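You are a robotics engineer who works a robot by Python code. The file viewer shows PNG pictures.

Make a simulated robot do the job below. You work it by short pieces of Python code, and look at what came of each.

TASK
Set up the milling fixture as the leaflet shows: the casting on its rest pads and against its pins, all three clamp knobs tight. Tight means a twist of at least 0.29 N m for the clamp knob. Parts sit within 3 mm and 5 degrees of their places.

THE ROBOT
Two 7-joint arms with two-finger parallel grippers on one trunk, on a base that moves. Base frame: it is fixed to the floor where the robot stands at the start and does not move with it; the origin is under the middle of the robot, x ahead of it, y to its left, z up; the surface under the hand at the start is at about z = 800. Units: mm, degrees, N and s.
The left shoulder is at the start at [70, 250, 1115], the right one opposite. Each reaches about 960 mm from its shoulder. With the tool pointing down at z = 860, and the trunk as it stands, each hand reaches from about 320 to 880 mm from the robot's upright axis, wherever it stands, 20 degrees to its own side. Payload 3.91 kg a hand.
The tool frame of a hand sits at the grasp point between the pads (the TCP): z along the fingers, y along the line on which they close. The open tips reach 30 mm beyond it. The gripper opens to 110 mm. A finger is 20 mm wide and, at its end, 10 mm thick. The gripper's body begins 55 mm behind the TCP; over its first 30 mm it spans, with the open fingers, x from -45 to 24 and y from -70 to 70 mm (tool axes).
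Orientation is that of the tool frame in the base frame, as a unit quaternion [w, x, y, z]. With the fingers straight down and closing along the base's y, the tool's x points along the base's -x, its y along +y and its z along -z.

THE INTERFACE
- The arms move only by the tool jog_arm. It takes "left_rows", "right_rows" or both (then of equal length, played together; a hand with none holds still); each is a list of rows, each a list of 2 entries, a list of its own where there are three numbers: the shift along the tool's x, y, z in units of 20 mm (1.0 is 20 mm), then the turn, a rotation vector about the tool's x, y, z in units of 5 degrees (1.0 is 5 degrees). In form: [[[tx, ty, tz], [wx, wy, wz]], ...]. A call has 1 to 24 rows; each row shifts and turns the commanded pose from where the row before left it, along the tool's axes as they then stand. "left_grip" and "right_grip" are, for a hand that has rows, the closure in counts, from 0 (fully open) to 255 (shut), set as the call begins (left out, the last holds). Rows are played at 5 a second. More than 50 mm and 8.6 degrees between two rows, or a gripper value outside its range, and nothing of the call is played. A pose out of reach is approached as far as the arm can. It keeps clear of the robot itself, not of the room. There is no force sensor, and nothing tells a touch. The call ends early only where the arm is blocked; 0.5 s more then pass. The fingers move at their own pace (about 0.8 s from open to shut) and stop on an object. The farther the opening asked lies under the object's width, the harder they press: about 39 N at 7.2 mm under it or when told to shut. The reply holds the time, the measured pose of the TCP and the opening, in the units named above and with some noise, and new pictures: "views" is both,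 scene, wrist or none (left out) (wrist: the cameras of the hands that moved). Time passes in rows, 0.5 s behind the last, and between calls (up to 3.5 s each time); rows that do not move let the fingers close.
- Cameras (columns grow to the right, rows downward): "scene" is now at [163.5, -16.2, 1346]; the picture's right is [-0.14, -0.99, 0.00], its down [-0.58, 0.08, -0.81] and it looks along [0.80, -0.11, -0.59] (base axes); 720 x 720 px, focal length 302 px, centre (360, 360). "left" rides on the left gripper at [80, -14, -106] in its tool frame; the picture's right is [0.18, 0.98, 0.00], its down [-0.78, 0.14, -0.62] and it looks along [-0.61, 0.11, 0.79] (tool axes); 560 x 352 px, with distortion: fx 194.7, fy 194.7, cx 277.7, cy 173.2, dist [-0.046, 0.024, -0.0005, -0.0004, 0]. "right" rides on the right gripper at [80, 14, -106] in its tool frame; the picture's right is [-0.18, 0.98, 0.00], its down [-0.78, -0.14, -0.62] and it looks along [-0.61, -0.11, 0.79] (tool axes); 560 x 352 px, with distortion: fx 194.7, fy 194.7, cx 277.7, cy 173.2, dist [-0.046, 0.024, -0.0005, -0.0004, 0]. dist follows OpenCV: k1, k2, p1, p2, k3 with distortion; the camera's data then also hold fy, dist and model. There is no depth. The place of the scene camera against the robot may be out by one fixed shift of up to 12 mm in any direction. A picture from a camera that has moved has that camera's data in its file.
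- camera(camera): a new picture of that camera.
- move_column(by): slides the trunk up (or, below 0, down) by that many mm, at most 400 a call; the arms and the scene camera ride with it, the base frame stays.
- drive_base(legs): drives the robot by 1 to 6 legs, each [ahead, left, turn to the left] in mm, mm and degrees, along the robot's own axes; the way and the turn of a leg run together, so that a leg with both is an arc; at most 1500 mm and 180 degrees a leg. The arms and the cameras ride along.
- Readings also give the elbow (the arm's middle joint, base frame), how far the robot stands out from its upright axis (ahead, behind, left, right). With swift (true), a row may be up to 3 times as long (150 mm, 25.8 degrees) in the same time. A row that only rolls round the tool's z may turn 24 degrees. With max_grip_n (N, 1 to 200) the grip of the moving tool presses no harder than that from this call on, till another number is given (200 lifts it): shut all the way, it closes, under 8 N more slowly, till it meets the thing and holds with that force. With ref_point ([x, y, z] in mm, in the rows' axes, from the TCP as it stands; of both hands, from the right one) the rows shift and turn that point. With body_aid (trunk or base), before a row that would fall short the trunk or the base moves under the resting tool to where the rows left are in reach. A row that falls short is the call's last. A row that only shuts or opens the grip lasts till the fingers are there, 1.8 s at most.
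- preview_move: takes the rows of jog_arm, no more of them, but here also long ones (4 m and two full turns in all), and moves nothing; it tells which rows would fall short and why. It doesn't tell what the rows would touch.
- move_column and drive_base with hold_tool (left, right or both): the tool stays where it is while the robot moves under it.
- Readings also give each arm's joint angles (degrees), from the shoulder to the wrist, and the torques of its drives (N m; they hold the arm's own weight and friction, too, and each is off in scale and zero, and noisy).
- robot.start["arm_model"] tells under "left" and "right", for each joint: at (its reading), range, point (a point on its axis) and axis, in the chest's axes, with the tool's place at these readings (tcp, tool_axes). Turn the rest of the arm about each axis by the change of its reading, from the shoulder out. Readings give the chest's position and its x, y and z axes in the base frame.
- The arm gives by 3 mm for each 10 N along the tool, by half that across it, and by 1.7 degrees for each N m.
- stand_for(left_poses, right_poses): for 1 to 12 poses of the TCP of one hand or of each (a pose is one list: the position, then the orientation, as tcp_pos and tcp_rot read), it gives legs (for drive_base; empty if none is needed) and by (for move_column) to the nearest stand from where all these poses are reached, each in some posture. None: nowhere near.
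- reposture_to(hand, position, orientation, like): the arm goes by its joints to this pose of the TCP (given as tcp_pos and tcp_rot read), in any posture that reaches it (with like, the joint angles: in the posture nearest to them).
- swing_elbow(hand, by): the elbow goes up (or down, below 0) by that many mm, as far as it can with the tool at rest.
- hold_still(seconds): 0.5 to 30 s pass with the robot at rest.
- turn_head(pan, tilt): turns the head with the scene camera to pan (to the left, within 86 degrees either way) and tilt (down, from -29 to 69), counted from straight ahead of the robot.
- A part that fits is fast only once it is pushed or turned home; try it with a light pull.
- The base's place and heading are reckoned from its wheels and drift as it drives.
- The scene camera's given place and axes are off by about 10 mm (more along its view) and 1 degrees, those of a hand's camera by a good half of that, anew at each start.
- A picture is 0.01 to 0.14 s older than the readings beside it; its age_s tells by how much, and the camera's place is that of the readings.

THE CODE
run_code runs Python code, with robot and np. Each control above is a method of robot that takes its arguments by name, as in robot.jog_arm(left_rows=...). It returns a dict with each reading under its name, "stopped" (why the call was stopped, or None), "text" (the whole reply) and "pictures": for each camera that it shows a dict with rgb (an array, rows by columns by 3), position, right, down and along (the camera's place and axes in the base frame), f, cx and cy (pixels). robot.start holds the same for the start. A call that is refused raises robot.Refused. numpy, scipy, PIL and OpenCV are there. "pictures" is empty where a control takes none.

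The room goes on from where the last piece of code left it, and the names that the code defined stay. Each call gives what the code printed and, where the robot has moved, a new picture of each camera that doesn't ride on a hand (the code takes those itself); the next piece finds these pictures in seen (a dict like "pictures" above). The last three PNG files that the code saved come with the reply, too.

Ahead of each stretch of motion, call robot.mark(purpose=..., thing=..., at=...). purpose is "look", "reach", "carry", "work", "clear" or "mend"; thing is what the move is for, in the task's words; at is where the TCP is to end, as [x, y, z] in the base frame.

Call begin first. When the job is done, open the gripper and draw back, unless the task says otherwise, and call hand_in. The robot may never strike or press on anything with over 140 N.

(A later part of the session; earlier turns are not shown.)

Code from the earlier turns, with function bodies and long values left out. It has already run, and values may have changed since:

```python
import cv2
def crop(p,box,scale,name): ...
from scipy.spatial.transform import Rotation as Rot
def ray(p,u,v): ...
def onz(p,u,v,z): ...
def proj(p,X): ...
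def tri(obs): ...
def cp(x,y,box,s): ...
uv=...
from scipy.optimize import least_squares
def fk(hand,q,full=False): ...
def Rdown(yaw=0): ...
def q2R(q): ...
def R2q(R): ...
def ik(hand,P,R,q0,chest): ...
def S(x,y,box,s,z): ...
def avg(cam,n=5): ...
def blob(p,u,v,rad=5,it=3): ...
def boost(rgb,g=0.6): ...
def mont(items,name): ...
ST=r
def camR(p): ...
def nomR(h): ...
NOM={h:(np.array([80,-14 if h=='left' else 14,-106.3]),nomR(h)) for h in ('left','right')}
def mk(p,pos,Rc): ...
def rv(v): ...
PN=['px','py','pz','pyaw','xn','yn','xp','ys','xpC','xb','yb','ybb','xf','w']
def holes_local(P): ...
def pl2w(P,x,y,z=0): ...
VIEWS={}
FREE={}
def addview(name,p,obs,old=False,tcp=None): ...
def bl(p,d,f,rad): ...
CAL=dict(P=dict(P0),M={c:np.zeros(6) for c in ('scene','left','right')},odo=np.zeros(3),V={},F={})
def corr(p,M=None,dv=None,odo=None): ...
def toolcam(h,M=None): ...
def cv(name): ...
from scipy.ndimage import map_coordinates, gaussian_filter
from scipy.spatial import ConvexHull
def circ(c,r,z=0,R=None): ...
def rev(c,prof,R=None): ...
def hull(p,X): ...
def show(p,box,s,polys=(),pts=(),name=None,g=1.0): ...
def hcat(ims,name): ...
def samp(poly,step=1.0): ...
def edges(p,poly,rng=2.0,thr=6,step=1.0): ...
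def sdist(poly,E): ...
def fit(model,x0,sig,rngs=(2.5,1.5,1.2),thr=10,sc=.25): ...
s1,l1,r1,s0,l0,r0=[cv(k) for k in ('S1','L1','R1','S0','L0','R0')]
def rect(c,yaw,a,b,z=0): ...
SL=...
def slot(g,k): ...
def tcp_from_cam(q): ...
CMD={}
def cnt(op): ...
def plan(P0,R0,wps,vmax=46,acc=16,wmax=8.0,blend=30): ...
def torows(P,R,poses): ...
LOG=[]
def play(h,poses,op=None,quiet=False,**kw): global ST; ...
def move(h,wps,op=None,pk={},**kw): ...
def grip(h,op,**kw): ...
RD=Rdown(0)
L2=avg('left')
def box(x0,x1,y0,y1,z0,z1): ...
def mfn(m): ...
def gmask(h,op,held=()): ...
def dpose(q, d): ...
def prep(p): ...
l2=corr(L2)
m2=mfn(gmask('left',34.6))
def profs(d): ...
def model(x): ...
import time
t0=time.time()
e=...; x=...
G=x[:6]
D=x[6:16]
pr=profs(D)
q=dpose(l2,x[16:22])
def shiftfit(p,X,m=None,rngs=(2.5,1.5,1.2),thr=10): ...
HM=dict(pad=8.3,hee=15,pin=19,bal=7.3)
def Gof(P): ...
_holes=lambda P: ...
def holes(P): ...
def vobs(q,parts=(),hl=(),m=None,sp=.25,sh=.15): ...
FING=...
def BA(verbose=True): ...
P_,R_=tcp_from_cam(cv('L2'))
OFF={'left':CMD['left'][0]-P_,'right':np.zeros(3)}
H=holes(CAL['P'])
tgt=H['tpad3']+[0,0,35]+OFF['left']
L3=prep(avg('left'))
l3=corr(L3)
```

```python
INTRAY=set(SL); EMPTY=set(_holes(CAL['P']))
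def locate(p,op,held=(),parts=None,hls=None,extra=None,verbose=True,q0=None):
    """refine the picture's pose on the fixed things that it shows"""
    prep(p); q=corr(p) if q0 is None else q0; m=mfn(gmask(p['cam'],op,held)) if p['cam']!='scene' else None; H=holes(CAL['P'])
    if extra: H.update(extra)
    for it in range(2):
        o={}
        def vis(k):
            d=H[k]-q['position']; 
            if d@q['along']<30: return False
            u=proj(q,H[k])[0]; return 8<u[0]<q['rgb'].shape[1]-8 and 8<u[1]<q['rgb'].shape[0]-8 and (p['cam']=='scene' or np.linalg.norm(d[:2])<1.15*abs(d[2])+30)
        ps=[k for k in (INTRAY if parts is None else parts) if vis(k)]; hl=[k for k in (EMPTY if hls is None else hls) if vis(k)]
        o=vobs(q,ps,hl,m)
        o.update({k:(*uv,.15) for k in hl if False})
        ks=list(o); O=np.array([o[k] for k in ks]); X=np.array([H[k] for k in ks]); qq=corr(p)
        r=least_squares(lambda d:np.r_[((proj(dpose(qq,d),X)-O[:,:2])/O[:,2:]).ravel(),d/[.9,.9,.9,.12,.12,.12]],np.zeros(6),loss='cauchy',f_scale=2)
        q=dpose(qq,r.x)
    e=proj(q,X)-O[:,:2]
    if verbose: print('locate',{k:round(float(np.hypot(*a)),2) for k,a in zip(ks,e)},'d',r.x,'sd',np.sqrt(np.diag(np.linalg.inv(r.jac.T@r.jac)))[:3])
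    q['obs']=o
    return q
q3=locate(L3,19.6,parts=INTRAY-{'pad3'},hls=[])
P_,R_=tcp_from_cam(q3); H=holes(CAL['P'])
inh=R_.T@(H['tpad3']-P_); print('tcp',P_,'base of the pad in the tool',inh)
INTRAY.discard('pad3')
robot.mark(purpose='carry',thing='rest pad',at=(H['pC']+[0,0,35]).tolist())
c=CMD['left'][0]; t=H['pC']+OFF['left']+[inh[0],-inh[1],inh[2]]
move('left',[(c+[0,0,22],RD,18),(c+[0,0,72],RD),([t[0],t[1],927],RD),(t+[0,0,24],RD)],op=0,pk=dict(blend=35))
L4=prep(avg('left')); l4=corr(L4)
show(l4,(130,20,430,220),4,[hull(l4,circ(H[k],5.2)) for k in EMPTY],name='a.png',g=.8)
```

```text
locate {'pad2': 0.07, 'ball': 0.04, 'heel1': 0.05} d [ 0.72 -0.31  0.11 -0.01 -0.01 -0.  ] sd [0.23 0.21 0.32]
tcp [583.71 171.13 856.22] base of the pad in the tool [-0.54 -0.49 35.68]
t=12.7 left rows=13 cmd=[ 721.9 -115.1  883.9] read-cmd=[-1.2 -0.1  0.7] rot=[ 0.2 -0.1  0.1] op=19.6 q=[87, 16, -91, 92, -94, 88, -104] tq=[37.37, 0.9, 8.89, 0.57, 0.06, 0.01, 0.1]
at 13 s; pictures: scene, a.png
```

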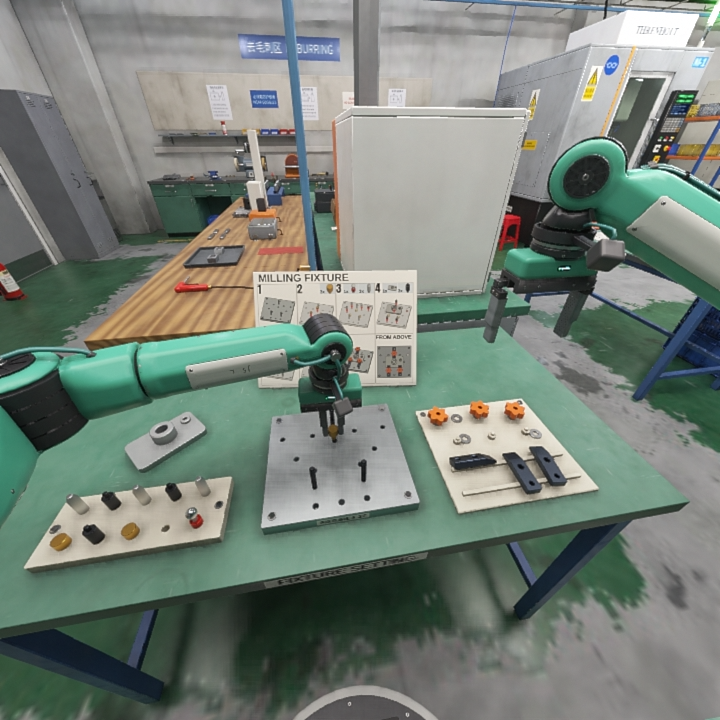

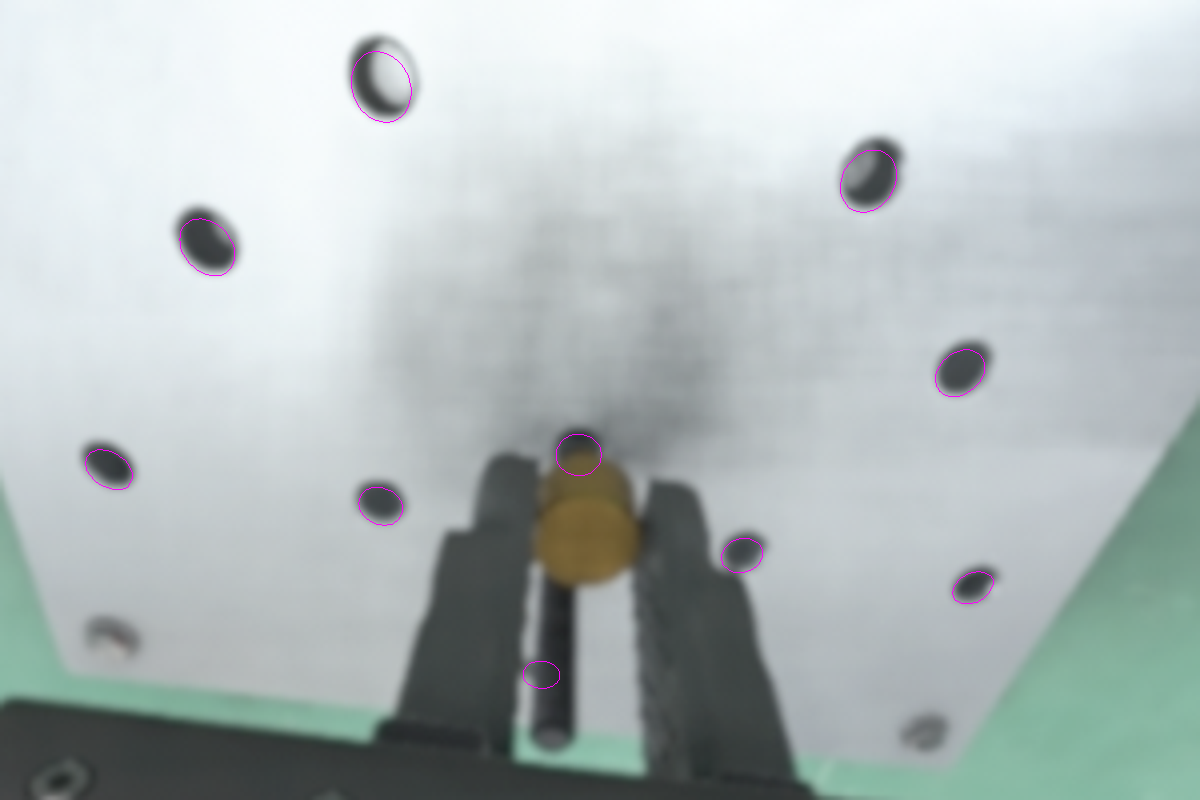

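```python
held=[rev([0,0,inh[2]-17],[(10.5,0),(10.5,18)])]
q4=locate(L4,19.6,held,hls=EMPTY-{'pC','fC'})
q4=locate(L4,19.6,held,hls=EMPTY-{'pC','fC'},q0=q4)
addview('L4',L4,q4['obs'],tcp=ST['left_tcp_pos'])
addview('L3',L3,q3['obs'],tcp=LOG[-2][2]['left_tcp_pos'])
BA()
H=holes(CAL['P'])
P3,R3=tcp_from_cam(cv('L3')); inh=R3.T@(H['tpad3']-P3); print('inh',inh)
q4=cv('L4'); P_,R_=tcp_from_cam(q4); base=P_+R_@inh; print('tcp',P_,'base-hole',base-H['pC'])
S2=prep(avg('scene')); s2=locate(S2,0,hls=EMPTY-{'pC','fC','pL','pR','bL','bR'}); R2=prep(avg('right')); r2=locate(R2,110,parts=[],hls=['sR','pR','bRR','pL'])
Rz=R_@np.diag([-1,1,-1.])
def ov(p): return [hull(p,rev(base,pr['pad'],Rz)),hull(p,rev(base,[(4.8,0),(4.8,-12)],Rz)),hull(p,circ(H['pC'],5.2))]
def at(p,X,r): u=proj(p,X)[0]; return (int(u[0]-r),int(u[1]-r),int(u[0]-r)+2*r,int(u[1]-r)+2*r)
hcat([show(q4,at(q4,base,28),9,ov(q4),g=.7),show(s2,at(s2,base,18),14,ov(s2),g=.7),show(r2,at(r2,base,21),12,ov(r2),g=.7)],'a.png')
hcat([show(q4,at(q4,base,28),9,g=.7),show(s2,at(s2,base,18),14,g=.7),show(r2,at(r2,base,21),12,g=.7)],'b.png')
```

```text
locate {'bR': 0.08, 'sL': 0.2, 'bLL': 0.1, 'pL': 0.13, 'bRR': 0.04, 'sR': 0.14} d [ 1.41  0.01  0.07 -0.04  0.02  0.03] sd [0.13 0.14 0.13]
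locate {'bR': 0.07, 'sL': 0.23, 'bLL': 0.11, 'pL': 0.13, 'bRR': 0.03, 'sR': 0.12} d [ 1.4   0.01  0.09 -0.04  0.02  0.03] sd [0.13 0.14 0.13]
S1 20 rms 0.07 max ball 0.17 [-0.03  0.02 -0.02  0.03 -0.01 -0.01]
L1 18 rms 0.17 max pin3 0.72 [ 0.08  0.34 -0.93  0.05  0.09 -0.  ]
R1 10 rms 0.07 max pC 0.18 [-0.23 -0.55 -0.07  0.04  0.01 -0.08]
S0 19 rms 0.09 max heel3 0.21 [-0.04  0.01 -0.05 -0.03  0.    0.02]
R0 10 rms 0.07 max sL 0.12 [-0.24  0.06 -0.01 -0.04 -0.02  0.02]
L0 18 rms 0.11 max ball 0.48 [ 0.06  0.79  0.   -0.01 -0.09  0.04]
L2 12 rms 0.24 max pC 0.87 [-0.1   0.35  0.45  0.04  0.    0.04]
L4 6 rms 0.08 max sL 0.2 [ 1.05 -0.1  -0.02 -0.01 -0.02  0.04]
L3 3 rms 0.07 max ball 0.14 [ 0.27 -0.14 -0.33 -0.01 -0.02 -0.02]

{'px': (688.31, 0.63), 'py': (-116.73, 0.33), 'pz': (824.41, 0.89), 'pyaw': (1.29, 0.08), 'xn': (-101.86, 0.18), 'yn': (44.91, 0.08), 'xp': (-31.87, 0.11), 'ys': (78.53, 0.12), 'xpC': (32.79, 0.2), 'xb': (53.62, 0.12), 'yb': (44.88, 0.1), 'ybb': (107.91, 0.15), 'xf': (101.89, 0.37), 'w': (9.57, 0.11), 'tx': (610.36, 0.62), 'ty': (221.45, 0.43), 'tz': (820.08, 0.91), 'tyaw': (1.33, 0.1), 'ga': (27.51, 0.09), 'gb': (49.95, 0.11), 'g': (1.16, 0.24)}
{'scene': array([-2.19, 14.39, -2.32,  0.16, -0.12, -0.03]), 'left': array([-0.09,  0.15,  3.75, -0.1 ,  0.3 , -0.14]), 'right': array([ 1.08, -3.53, -2.95, -0.13,  0.31,  0.01])} [ 0.75  0.16 -0.03]
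[1.31 1.48 1.03 0.14 0.13 0.11 0.26 0.35 0.84 0.11 0.09 0.08 0.38 0.42 0.8  0.13 0.11 0.09]
inh [-0.61 -0.53 35.71]
tcp [ 719.71 -114.79  883.98] base-hole [-0.7   0.81 23.86]
locate {'pad2': 0.11, 'pin1': 0.31, 'pad1': 0.13, 'pin3': 0.26, 'heel2': 0.14, 'ball': 0.13, 'heel3': 0.14, 'pin2': 0.15, 'heel1': 0.18, 'bLL': 0.13, 'sL': 0.11, 'nC': 0.1, 'nR': 0.07, 'bRR': 0.09, 'sR': 0.14, 'nL': 0.15} d [ 0.29 -0.16  0.07  0.05  0.02 -0.01] sd [0.59 0.61 0.52]
locate {'sR': 0.25, 'pR': 0.17, 'bRR': 0.08, 'pL': 0.1} d [ 0.02 -0.64 -0.17 -0.02  0.01 -0.06] sd [0.61 0.54 0.69]
at 13 s; pictures: a.png, b.png
```

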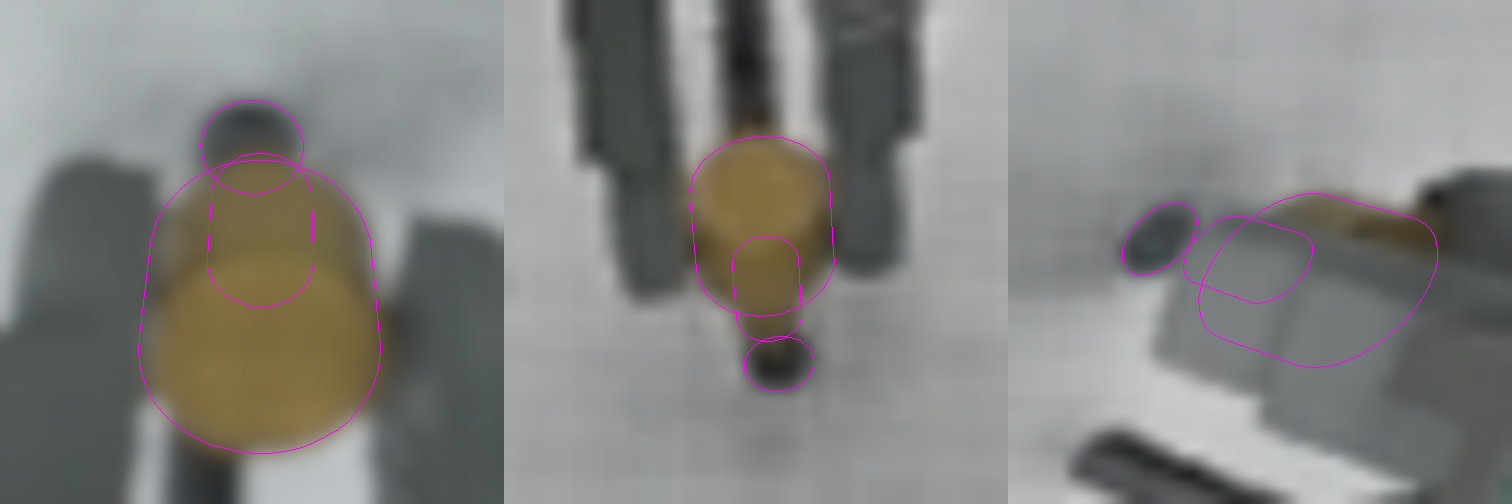

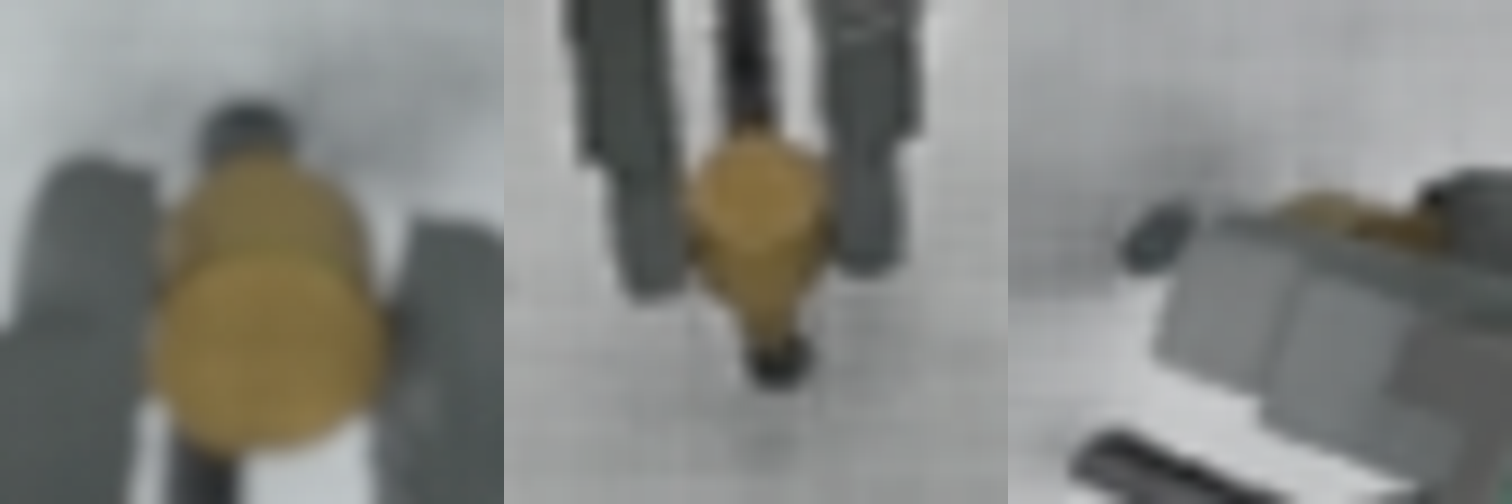

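```python
inh[1]=0; base=P_+R_@inh; d=H['pC']-base; print(d)
c=CMD['left'][0]; OFF['left']=c-P_
move('left',[(c+[d[0],d[1],-5],RD,10),(c+d+[0,0,-3],RD,7)],op=0,pk=dict(blend=3))
L5=prep(avg('left')); q5=locate(L5,19.6,held,hls=EMPTY-{'pC','fC'})
P_,R_=tcp_from_cam(q5); base=P_+R_@inh; print('base-hole',base-H['pC'],'cmd-actual',CMD['left'][0]-P_,OFF['left'])
Rz=R_@np.diag([-1,1,-1.])
S2=prep(avg('scene')); s2=locate(S2,0,hls=EMPTY-{'pC','fC','pL','pR','bL','bR'},verbose=False)
hcat([show(q5,at(q5,base,28),9,ov(q5)[:1],g=.7),show(s2,at(s2,base,18),14,ov(s2)[:1],g=.7)],'a.png')
```

```text
[  0.7   -1.34 -23.86]
t=14.2 left rows=5 cmd=[ 722.6 -116.5  857.1] read-cmd=[-1.7  1.6  3.8] rot=[ 0.2 -0.1  0.1] op=19.6 q=[85, 15, -92, 91, -95, 87, -104] tq=[34.89, 0.94, 7.33, -0.5, -0.75, -0.45, 0.01]
locate {'bR': 0.24, 'sL': 0.3, 'bLL': 0.12, 'bRR': 0.07, 'sR': 0.19} d [-0.29  0.79 -0.03  0.   -0.08  0.05] sd [0.12 0.16 0.15]
base-hole [0.42 0.07 0.42] cmd-actual [ 1.7  -0.33 -3.48] [ 2.15 -0.33 -0.06]
at 14 s; pictures: scene, a.png
```

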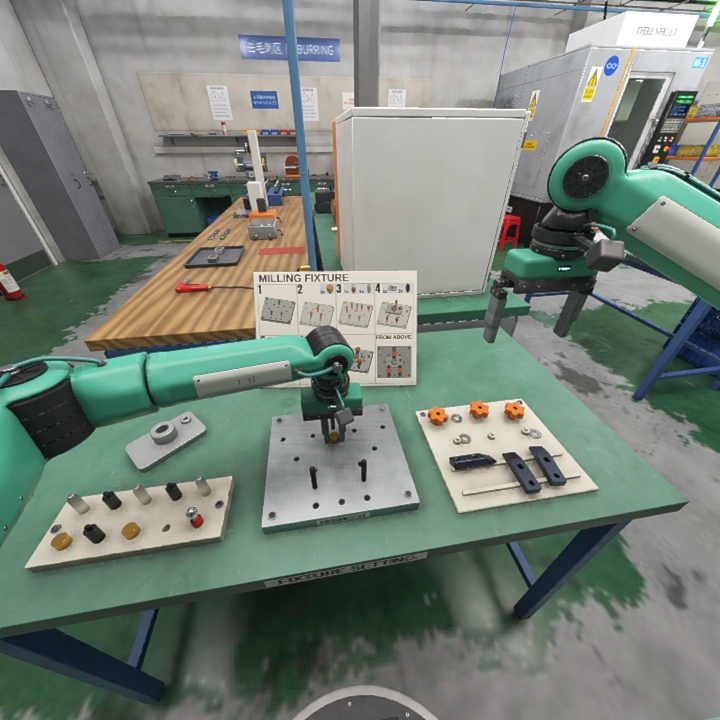

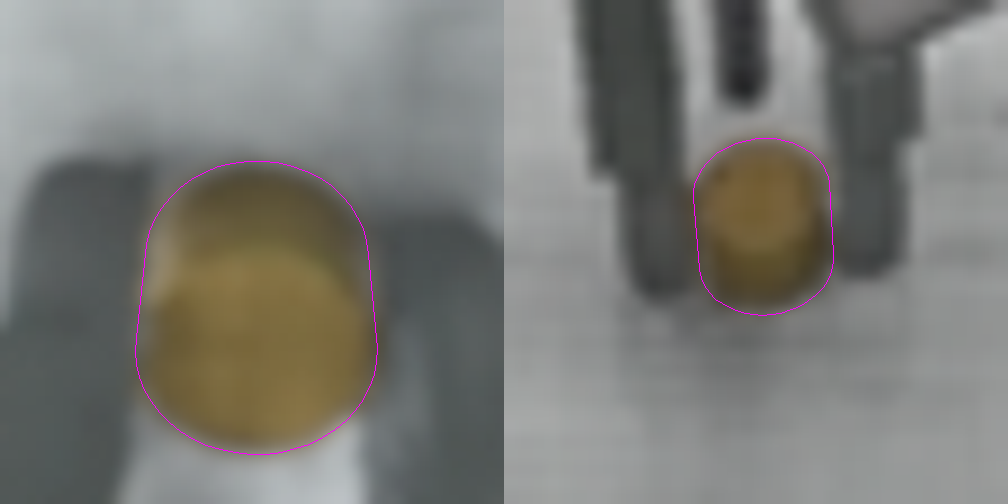

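```python
robot.mark(purpose='work',thing='rest pad',at=(H['pC']+[0,0,35]).tolist())
c=CMD['left'][0].copy()
def chk(h,op,held,hole,inh,**kw):
    p=prep(avg(h)); q=locate(p,op,held,**kw); P_,R_=tcp_from_cam(q); base=P_+R_@inh
    print('base-hole',base-hole,'cmd-actual',CMD[h][0]-P_); return q,base
play('left',[(c+[0,0,-2],RD),(c+[0,0,-4],RD)],op=0)
qa,ba=chk('left',19.6,held,H['pC'],inh,hls=EMPTY-{'pC','fC'},verbose=False)
play('left',[(c+[0,0,2],RD),(c+[0,0,5.5],RD)],op=0)
qb,bb=chk('left',19.6,held,H['pC'],inh,hls=EMPTY-{'pC','fC'},verbose=False)
hcat([show(qa,at(qa,ba,28),9,[hull(qa,rev(H['pC'],pr['pad']))],g=.7),show(qb,at(qb,bb,28),9,[hull(qb,rev(H['pC'],pr['pad']))],g=.7)],'a.png')
```

```text
t=14.8 left rows=2 cmd=[ 722.6 -116.5  853.1] read-cmd=[-1.8  1.7  7.7] rot=[ 0.1 -0.2  0.1] op=19.6 q=[85, 15, -92, 91, -95, 86, -104] tq=[26.76, -0.13, 3.71, -0.46, -0.51, -0.39, 0.04]
base-hole [0.43 0.1  0.36] cmd-actual [ 1.76 -0.47 -7.42]
t=15.6 left rows=2 cmd=[ 722.6 -116.5  862.6] read-cmd=[-2.5  0.9  1.3] rot=[ 0.1 -0.2  0.1] op=19.6 q=[85, 16, -92, 91, -95, 87, -104] tq=[38.96, 0.82, 8.91, 0.66, -0.21, -0.05, 0.1]
base-hole [0.4  0.27 3.15] cmd-actual [ 1.8  -0.59 -0.71]
at 16 s; pictures: scene, a.png
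```

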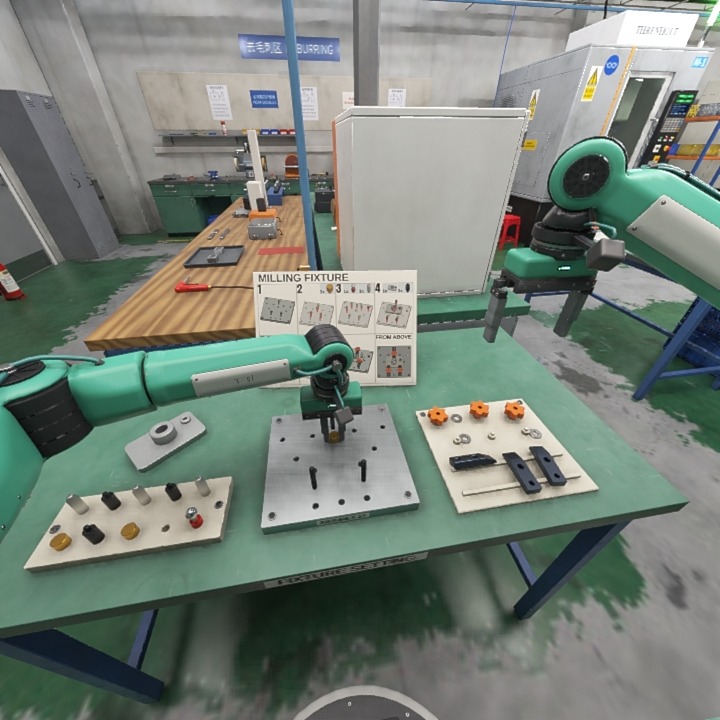

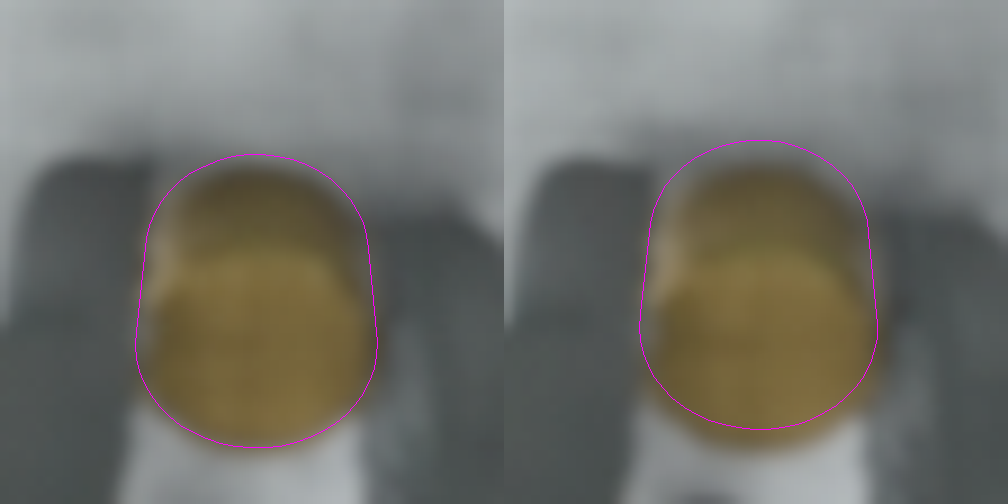

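```python
move('left',[(c+[0,0,1],RD,8)],op=0)
robot.mark(purpose='clear',thing='rest pad',at=(H['pC']+[0,0,100]).tolist())
grip('left',34)
EMPTY.discard('pC'); ONPLATE={'pC':'pad'}
OFFT=np.array([1.6,0.1,-0.7]); OFFP=np.array([1.9,-0.4,-0.3])
PH=dict(pad=17,hee=39,pin=42,bal=44)
def approach(k,gz,op,zc=935,R=None):
    """from the plate to above the part k in the tray"""
    R=RD if R is None else R
    H=holes(CAL['P']); c=CMD['left'][0]; t=H['t'+k]+OFFT
    robot.mark(purpose='reach',thing=NAME[k[:3]],at=(H['t'+k]+[0,0,30+gz]).round(1).tolist())
    hz=t[2]+30+max(PH[k[:3]]+8,28)
    move('left',[([c[0],c[1],zc],None),([t[0],t[1],zc],R),([t[0],t[1],hz],R)],op=op,pk=dict(blend=35))
    p=prep(avg('left')); q=locate(p,op,hls=[])
    P_,R_=tcp_from_cam(q); OFF['left']=CMD['left'][0]-P_; print('OFF',OFF['left'])
    return q
def grasp(k,gz,op):
    H=holes(CAL['P']); R=CMD['left'][1]
    tgt=H['t'+k]+[0,0,30+gz]+OFF['left']
    move('left',[(tgt+[0,0,max(PH[k[:3]]-gz,10)],R),(tgt,R,16)],op=op,pk=dict(blend=5))
    r=grip('left',0); o=r['left_opening']
    INTRAY.discard(k)
    p=prep(avg('left')); q=locate(p,o,[rev([0,0,30+gz-PH[k[:3]]],[(9,0),(9,PH[k[:3]])])],hls=[])
    P_,R_=tcp_from_cam(q); inh=R_.T@(H['t'+k]-P_); print('in hand',inh); inh[1]=0
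    return q,inh,o
NAME=dict(pad='rest pad',hee='heel post',pin='locating pin',bal='tooling ball')
def heldof(k,inh): return [rev(inh-[0,0,PH[k[:3]]],[(10,0),(10,PH[k[:3]])]),rev(inh,[(5,0),(5,16)])]
def carry(k,hole,inh,o,clear=895,R=None,via=()):
    H=holes(CAL['P']); R=CMD['left'][1] if R is None else R
    t=H[hole]+OFFP-R@inh; c=CMD['left'][0]; zc=clear+inh[2]
    robot.mark(purpose='carry',thing=NAME[k[:3]],at=(H[hole]-R@inh).round(1).tolist())
    move('left',[(c+[0,0,18],None,18),([c[0],c[1],zc],None),*[([a,b,zc],None) for a,b in via],([t[0],t[1],zc],R),(t+[0,0,23],R)],op=0,pk=dict(blend=35))
    p=prep(avg('left')); q=locate(p,o,heldof(k,inh),parts=[],hls=EMPTY-{hole,'fC'})
    P_,R_=tcp_from_cam(q); base=P_+R_@inh; OFF['left']=CMD['left'][0]-P_; print('base-hole',base-H[hole],'OFF',OFF['left'])
    return q,base
def insert(k,hole,inh,o,base,press=2.5):
    H=holes(CAL['P']); c,R=CMD['left']; d=H[hole]-base
    move('left',[(c+[d[0],d[1],-4],R,10),(c+d+[0,0,-press],R,7)],op=0,pk=dict(blend=3))
    return chk('left',o,heldof(k,inh),H[hole],inh,parts=[],hls=EMPTY-{hole,'fC'})
def pv(q,k,base,s=7,r=36):
    R_=tcp_from_cam(q)[1]@np.diag([-1,1,-1.]); return show(q,at(q,base+[0,0,10],r),s,[hull(q,rev(base,pr[k[:3]],R_))],g=.75)
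qa=approach('pad2',5,34)
qg,inh,o=grasp('pad2',5,34)
hcat([pv(qa,'pad2',H['tpad2']),pv(qg,'pad2',H['tpad2'])],'a.png')
```

```text
t=16.1 left rows=2 cmd=[ 722.6 -116.5  858.1] read-cmd=[-1.2  1.   2.4] rot=[ 0.1 -0.2  0.1] op=19.6 q=[85, 16, -92, 91, -95, 86, -104] tq=[35.37, 0.26, 7.53, 0.18, -0.36, -0.03, 0.1]
t=16.9 left rows=1 cmd=[ 722.6 -116.5  858.1] read-cmd=[-0.9 -0.1  1. ] rot=[ 0.1 -0.2  0.1] op=34.4 q=[85, 15, -92, 91, -95, 86, -104] tq=[38.08, -0.18, 8.78, 0.65, 0.07, 0.03, 0.11]
t=20.7 left rows=14 cmd=[584.5 220.9 877.4] read-cmd=[-2.1 -2.6  1.3] rot=[ 0.1 -0.1  0. ] op=34.4 q=[82, 71, -90, 129, -96, 86, -122] tq=[20.0, 1.62, 7.36, 1.08, 0.02, 0.04, 0.08]
locate {'pad2': 0.05, 'pin1': 0.09, 'pad1': 0.08, 'pin3': 0.07, 'ball': 0.1, 'pin2': 0.21, 'heel1': 0.15} d [-2.25  0.56  0.5  -0.01 -0.    0.08] sd [0.19 0.18 0.24]
OFF [ 2.31  2.46 -2.05]
t=21.8 left rows=3 cmd=[585.2 223.3 853. ] read-cmd=[-1.7 -0.1  2. ] rot=[0.1 0.  0. ] op=34.4 q=[80, 71, -91, 128, -99, 84, -123] tq=[20.98, 2.53, 7.58, 0.98, 0.06, -0.03, 0.04]
t=22.3 left rows=1 cmd=[585.2 223.3 853. ] read-cmd=[-1.7 -0.2  2.2] rot=[ 0.1  0.  -0.1] op=19.5 q=[80, 71, -91, 128, -99, 84, -123] tq=[20.52, 3.21, 7.34, 0.85, 0.01, 0.09, 0.04]
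locate {'pad1': 0.12, 'ball': 0.18, 'heel1': 0.1} d [ 0.1   0.31  0.22 -0.   -0.    0.08] sd [0.19 0.2  0.24]
in hand [ 0.08 -1.07 34.48]
at 22 s; pictures: scene, a.png
```

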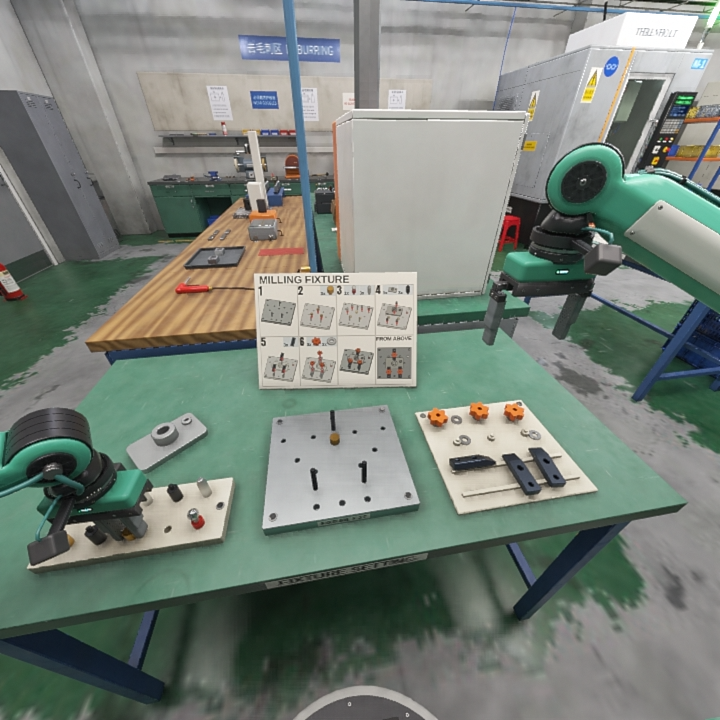

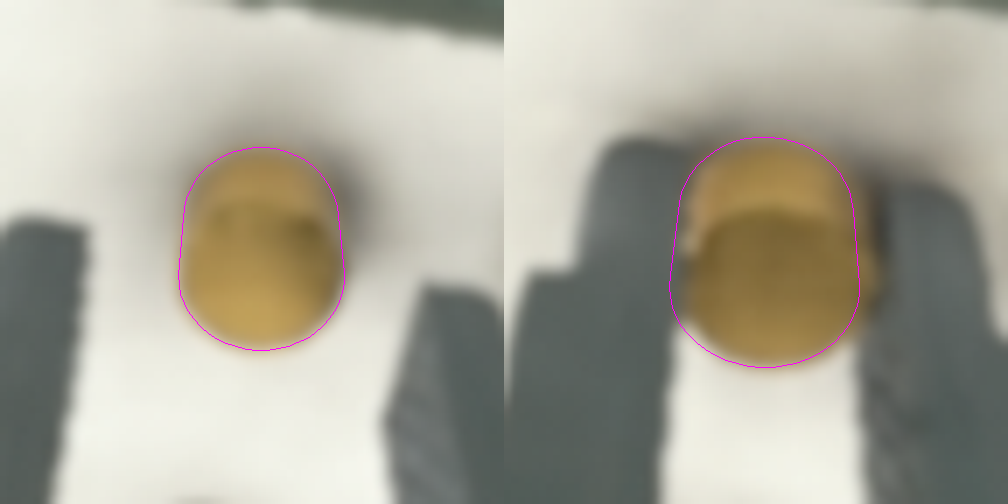

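```python
s1,l1,r1,s0,l0,r0=[cv(k) for k in ('S1','L1','R1','S0','L0','R0')]
P=CAL['P']
def stud(x,k): return {'L':pl2w(P,x[0],P['yn']),'R':pl2w(P,x[0],-P['yn']),'F':pl2w(P,x[1],0)}[k]
def model(x):
    pf=[(x[2],0),(x[2],x[3]-x[4]),(x[2]-x[4],x[3])]
    return [(p,rev(stud(x,k),pf),None) for p,ks in ((s1,'LRF'),(s0,'LRF'),(r1,'RF'),(r0,'LR'),(l1,'LRF')) for k in ks]
x,*e=fit(model,[-66,66,4.5,58,1.5],[4,4,1,8,1],rngs=(3,2.5,1.5,1.2)); print(x,e); SX=x
hcat([show(s1,(295,400,385,500),7,[hull(p,X) for p,X,m in model(x) if p is s1]),show(r1,(410,0,500,120),7,[hull(p,X) for p,X,m in model(x) if p is r1])],'b.png')
qh,base=carry('pad2','pR',inh,o,clear=890,via=[(658,40)])
assert np.abs((base-H['pR'])[:2]).max()<4
qi,b2=insert('pad2','pR',inh,o,base)
hcat([pv(qh,'pad2',base),pv(qi,'pad2',b2)],'a.png')
```

```text
[-66.91  66.78   4.41  58.29   1.56] [array([0.09, 0.16, 0.06, 1.03, 1.  ]), np.float64(0.18116808316553223), 653]
t=26.3 left rows=14 cmd=[ 659.4 -162.7  881.6] read-cmd=[-2.5  1.5 -0.9] rot=[0.2 0.  0. ] op=19.5 q=[86, 11, -91, 98, -95, 88, -93] tq=[35.61, 0.45, 8.75, 0.95, -0.07, 0.02, 0.07]
locate {'bL': 0.38, 'sL': 0.16, 'nC': 0.13, 'pL': 0.04, 'bRR': 0.08, 'nL': 0.21} d [-0.83  0.87 -0.1   0.07 -0.11  0.06] sd [0.18 0.16 0.2 ]
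base-hole [-0.1   0.24 22.28] OFF [ 2.09 -0.6   0.42]
t=27.5 left rows=4 cmd=[ 659.5 -163.   856.8] read-cmd=[-2.   1.5  1.2] rot=[ 0.2 -0.1 -0.1] op=19.5 q=[84, 11, -93, 97, -97, 87, -94] tq=[30.09, 0.31, 5.84, 1.11, 0.05, -0.11, 0.11]
locate {'sL': 0.16, 'pL': 0.11, 'nL': 0.02} d [ 0.35 -0.86 -0.42  0.01 -0.05  0.09] sd [0.2  0.21 0.32]
base-hole [-0.02 -0.07  0.51] cmd-actual [ 2.08 -0.48 -2.59]
at 28 s; pictures: scene, b.png, a.png
```

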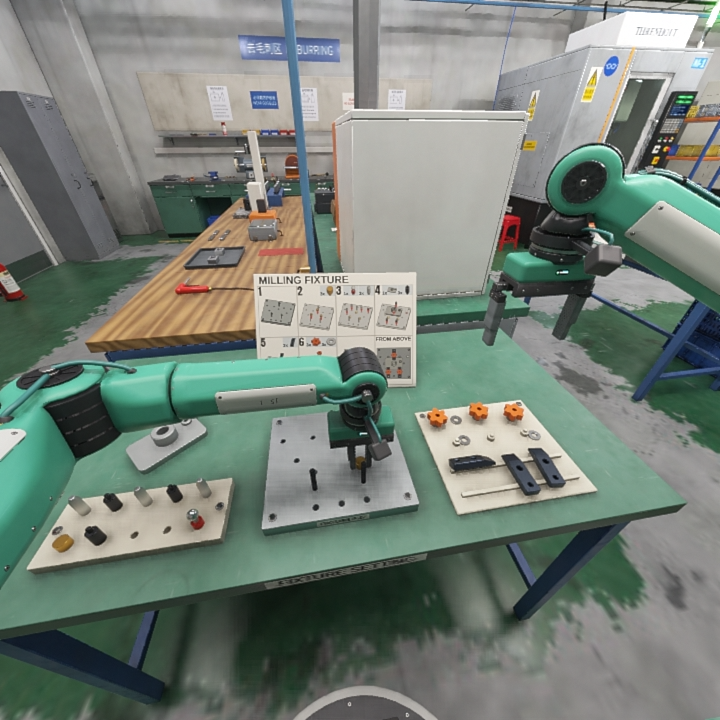

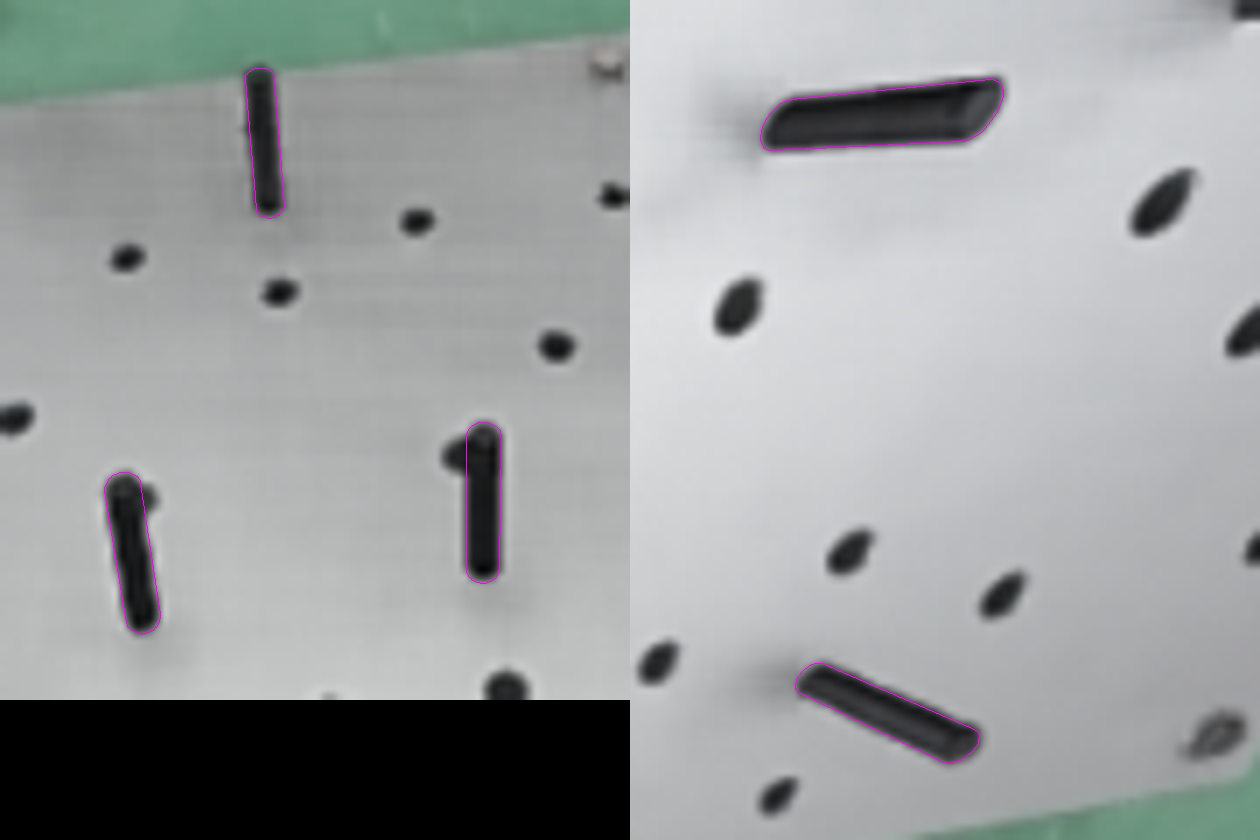

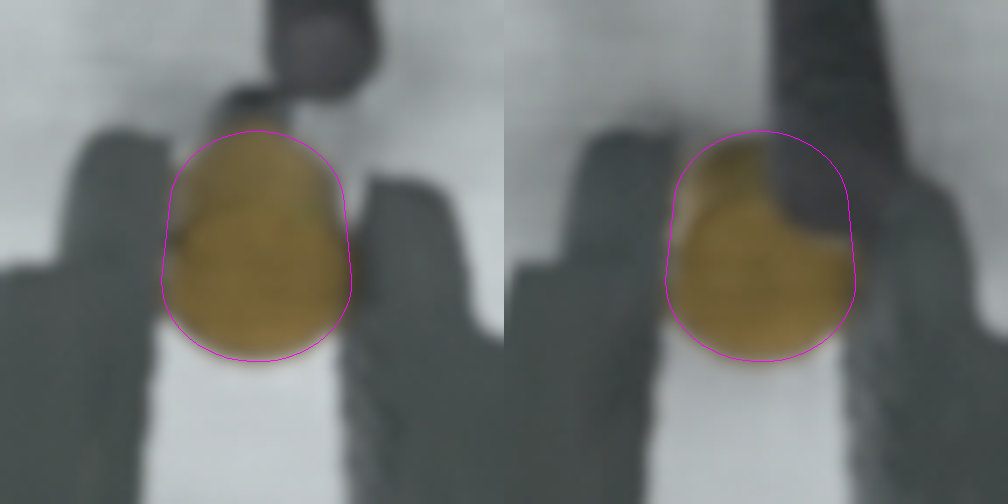

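```python
def release(k,hole,op):
    robot.mark(purpose='clear',thing=NAME[k[:3]],at=(H[hole]+[0,0,105]).round(1).tolist())
    grip('left',op); EMPTY.discard(hole); ONPLATE[hole]=k[:3]
OFFT=np.array([2.1,1.0,-1.3]); OFFP=np.array([2.1,-0.5,0])
release('pad2','pR',34)
qa=approach('pad1',5,34,zc=928)
qg,inh,o=grasp('pad1',5,34)
assert 18<o<21
qh,base=carry('pad1','pL',inh,o,clear=890,via=[(656,40)])
assert np.abs((base-H['pL'])[:2]).max()<4
qi,b2=insert('pad1','pL',inh,o,base)
hcat([pv(qa,'pad2',H['tpad1'],5),pv(qg,'pad2',H['tpad1'],5),pv(qh,'pad2',base,5),pv(qi,'pad2',b2,5)],'a.png')
```

```text
t=28.3 left rows=1 cmd=[ 659.5 -163.   856.8] read-cmd=[-1.2  0.9 -1.1] rot=[0.2 0.  0. ] op=34.6 q=[84, 11, -93, 97, -97, 87, -94] tq=[35.96, 0.04, 8.91, 1.39, -0.01, -0.03, 0.09]
t=32.5 left rows=16 cmd=[582.7 321.7 876.8] read-cmd=[ 0.3 -0.5  1.2] rot=[0.1 0.  0. ] op=34.6 q=[82, 83, -89, 123, -95, 85, -140] tq=[16.12, 2.29, 7.87, 0.7, -0.07, 0.07, 0.1]
locate {'pin1': 0.24, 'pad1': 0.02, 'heel3': 0.12, 'pin2': 0.26, 'heel1': 0.04} d [ 0.69  0.85  0.04  0.05 -0.01  0.02] sd [0.25 0.17 0.38]
OFF [ 0.79 -0.52 -1.21]
t=33.6 left rows=3 cmd=[581.3 320.2 853.9] read-cmd=[ 0.5 -0.1  0.5] rot=[0.1 0.  0. ] op=34.6 q=[79, 82, -90, 123, -97, 82, -139] tq=[17.13, 3.84, 7.64, 0.71, 0.06, -0.07, 0.05]
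t=34.1 left rows=1 cmd=[581.3 320.2 853.9] read-cmd=[-1.5 -0.2  0.5] rot=[0.1 0.1 0. ] op=19.5 q=[79, 82, -90, 123, -97, 82, -139] tq=[16.68, 3.12, 7.65, 1.07, 0.07, 0.0, 0.04]
locate {'heel1': 0.01} d [-0.06 -0.19  0.02 -0.    0.   -0.  ] sd [0.51 0.27 0.74]
in hand [-0.43  0.68 34.  ]
t=37.9 left rows=14 cmd=[657.1 -73.1 881.4] read-cmd=[-2.9 -0.   2.2] rot=[0.1 0.  0. ] op=19.5 q=[85, 24, -91, 107, -95, 89, -96] tq=[34.33, 0.58, 8.91, 1.07, 0.05, -0.03, 0.08]
locate {'bL': 0.06, 'bR': 0.09, 'bRR': 0.07, 'sR': 0.21} d [ 0.06 -0.07  0.95  0.03 -0.08 -0.05] sd [0.31 0.24 0.33]
base-hole [-0.04 -0.06 25.26] OFF [ 2.18 -0.31 -2.26]
t=39.2 left rows=5 cmd=[657.1 -73.  853.7] read-cmd=[-2.   1.7  5.6] rot=[ 0.   0.1 -0.1] op=19.5 q=[83, 24, -92, 107, -97, 87, -97] tq=[29.21, 1.35, 5.83, -0.47, -0.75, -0.12, 0.0]
locate {'nC': 0.53, 'sR': 0.1, 'nL': 0.82} d [-1.04 -0.57  0.17  0.07  0.12 -0.28] sd [0.15 0.14 0.33]
base-hole [0.26 0.63 1.41] cmd-actual [ 1.82 -0.97 -6.17]
at 39 s; pictures: scene, a.png
```

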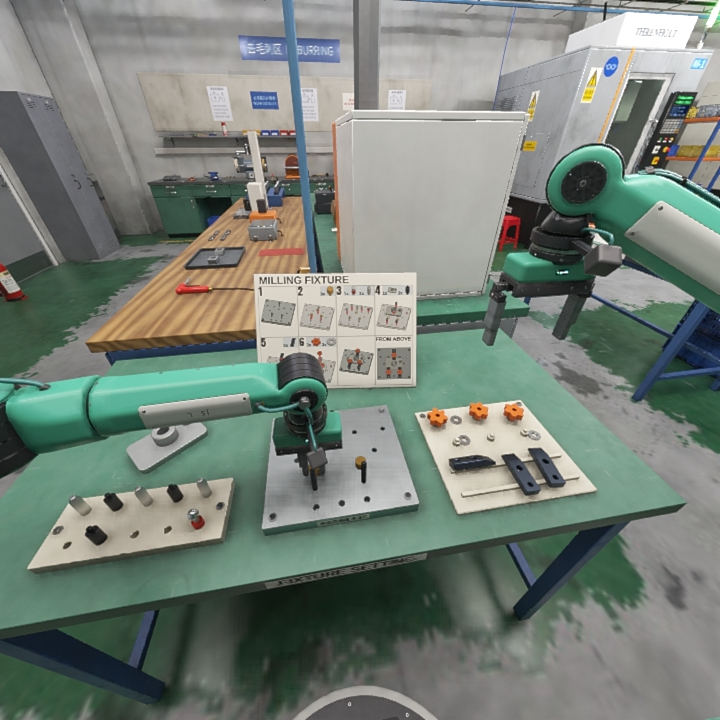

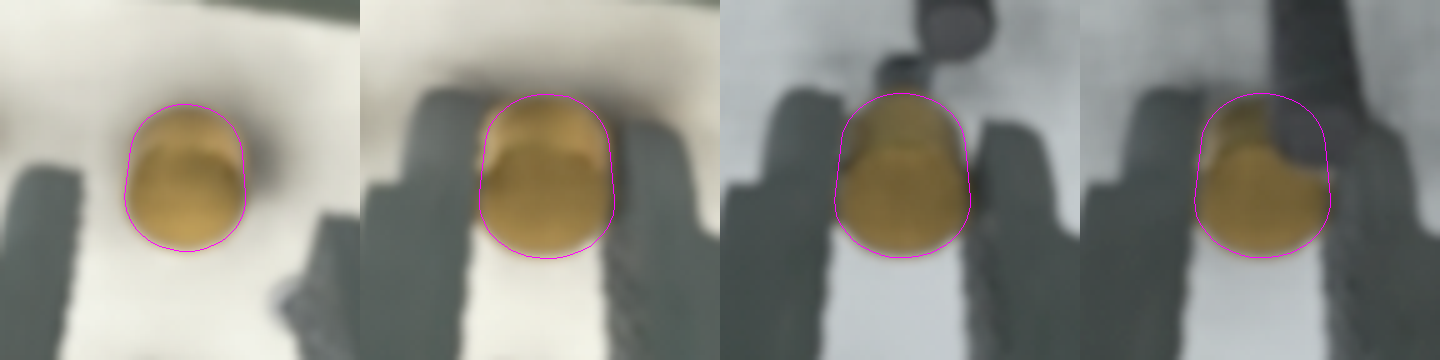

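```python
P=CAL['P']; H=holes(P)
x,*e=fit(lambda x:[(p,rect(pl2w(P,x[0],x[1]),P['pyaw'],x[2],x[3]),None if p['cam']=='scene' else mfn(gmask(p['cam'],110))) for p in (s1,l1,r1,s0,l0,r0)],[0,0,119,130],[2,2,9,9],rngs=(3,2,1.2)); print(x,e); PR=x
x,*e=fit(lambda x:[(p,rect([P['tx'],P['ty'],P['tz']],P['tyaw'],x[0],x[1]),None) for p in (s1,l1,s0,l0)]+[(cv('L2'),rect([P['tx'],P['ty'],P['tz']],P['tyaw'],x[0],x[1]),m2)],[55,140],[9,9]); print(x,e); TRr=x
STUDP=[(4.4,0),(4.4,56.7),(2.9,58.3)]
EXTRA=[]   # further fixed outlines
def statics(skip=()):
    P=CAL['P'];H=holes(P); O={}
    O['plate']=rect(pl2w(P,PR[0],PR[1]),P['pyaw'],PR[2],PR[3]); O['tray']=rect([P['tx'],P['ty'],P['tz']],P['tyaw'],*TRr)
    for k in SL: O[k]=rev(H['t'+k],pr[k[:3]]) if k in INTRAY else circ(H['t'+k],5.2)
    for k in _holes(P):
        if k in EMPTY: O[k]=circ(H[k],5.2)
        elif ONPLATE.get(k): O[k]=rev(H[k],pr[ONPLATE[k]])
    for k in 'LRF': O['stud'+k]=rev(stud(SX,k),STUDP)
    for k,X in EXTRA: O[k]=X
    return {k:v for k,v in O.items() if k not in skip}
def dense(X,n=40):
    return np.vstack([np.linspace(X[i],X[(i+1)%len(X)],n,endpoint=False) for i in range(len(X))])
def locate(p,op,held=(),skip=(),verbose=True,occ=(),**kw):
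    prep(p); q0=corr(p); mm=gmask(p['cam'],op,held) if p['cam']!='scene' else np.zeros((720,720),np.uint8)
    for X in occ: cv2.fillConvexPoly(mm,np.round(hull(q0,X)).astype(np.int32),1)
    m=mfn(mm); O=statics(skip); d=np.zeros(6); hh,ww=mm.shape
    for it,rng in enumerate((3.5,2,1.2)):
        q=dpose(q0,d); X3=[];N=[];E=[];W=[];K=[]
        for k,X in O.items():
            flat=len(X)==4
            if flat:
                Y=dense(X,70); T=np.roll(Y,-1,0)-Y
            else:
                c=X.mean(0)-q['position']
                if c@q['along']<40: continue
                uv=proj(q,X)
                if uv[:,0].max()<0 or uv[:,0].min()>ww or uv[:,1].max()<0 or uv[:,1].min()>hh or np.ptp(uv,axis=0).max()>200: continue
                Y=X[ConvexHull(uv).vertices]; L=np.r_[0,np.cumsum(np.linalg.norm(np.diff(proj(q,np.vstack([Y,Y[:1]])),axis=0),axis=1))]
                t=np.arange(0,L[-1],1.5); Yc=np.vstack([Y,Y[:1]]); Y=np.stack([np.interp(t,L,Yc[:,c]) for c in range(3)],1); T=np.roll(Y,-1,0)-np.roll(Y,1,0)
            cam=(Y-q['position'])@camR(q); ok=(cam[:,2]>30)&(np.abs(cam[:,0])<1.7*cam[:,2])&(np.abs(cam[:,1])<1.3*cam[:,2]); Y,T=Y[ok],T[ok]
            if len(Y)<4: continue
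            u=proj(q,Y); t=proj(q,Y+T*.01)-u; n=np.stack([t[:,1],-t[:,0]],1)/np.hypot(*t.T)[:,None]
            ok=(u[:,0]>5)&(u[:,1]>5)&(u[:,0]<ww-6)&(u[:,1]<hh-6); ok&=m(u); Y,u,n=Y[ok],u[ok],n[ok]
            if len(Y)<4: continue
            tt=np.arange(-rng-.5,rng+.51,.125); Z=u[:,None]+tt[None,:,None]*n[:,None]
            V=np.stack([map_coordinates(p['sp'][c],[Z[...,1],Z[...,0]],order=3,prefilter=False,mode='nearest') for c in range(3)],-1)
            Gm=np.linalg.norm(V[:,8:]-V[:,:-8],axis=-1); t2=tt[4:-4]; a=Gm.argmax(1); ok=(Gm.max(1)>10)&(a>0)&(a<len(t2)-1)
            if ok.sum()<4: continue
            w=(0.5 if (k in INTRAY or k in ONPLATE or flat) else 1)*min(1,np.sqrt(25/ok.sum()) if not flat else 1)
            X3.append(Y[ok]);N.append(n[ok]);E.append((u+t2[a][:,None]*n)[ok]);W.append(np.full(ok.sum(),w));K+=[k]*ok.sum()
        X3,N,E,W=map(np.concatenate,(X3,N,E,W)); K=np.array(K)
        for j in range(4):
            e=((proj(dpose(q0,d),X3)-E)*N).sum(1); wr=W/np.sqrt(1+(e/(.5 if it else 1.5))**2) if (it or j) else W
            r=least_squares(lambda d:np.r_[((proj(dpose(q0,d),X3)-E)*N).sum(1)*wr/.6,d/[.9,.9,.9,.12,.12,.12]],d); d=r.x
    q=dpose(q0,d); e=((proj(q,X3)-E)*N).sum(1)
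    if verbose: print('locate n=%d objs=%d med=%.2f'%(len(e),len(set(K)),np.median(np.abs(e))),'d',d,'sd',np.sqrt(np.diag(np.linalg.inv(r.jac.T@r.jac)))[:3])
    q['O']={k:O[k] for k in set(K)}
    return q
def raw(q,name): 
    return q
_avg=avg
def avg(cam,n=4):
    p=_avg(cam,n); p['raw']=(p['position'].copy(),camR(p).copy()); return p
p=avg('left'); t0=time.time(); q=locate(p,o,heldof('pad1',inh),skip=['pL','fC']); print(time.time()-t0)
P_,R_=tcp_from_cam(q); print(P_+R_@inh-H['pL'],CMD['left'][0]-P_)
def outl(q): return [proj(q,dense(X)[((dense(X)-q['position'])@q['along']>60)]) if len(X)==4 else hull(q,X) for X in q['O'].values()]
show(q,(0,0,560,260),2.5,outl(q),name='a.png',g=.8)
```

```text
[  0.21   0.08 124.65 134.71] [array([0.06, 0.05, 0.06, 0.05]), np.float64(0.17787038000789535), 2262]
[ 55.62 139.93] [array([0.03, 0.05]), np.float64(0.19920456615370696), 2023]
locate n=648 objs=14 med=0.40 d [-1.34 -0.91 -0.56  0.09 -0.14 -0.07] sd [0.07 0.07 0.08]
0.4157226085662842
[0.12 0.31 0.69] [ 2.12 -0.64 -5.45]
at 39 s; pictures: a.png
```

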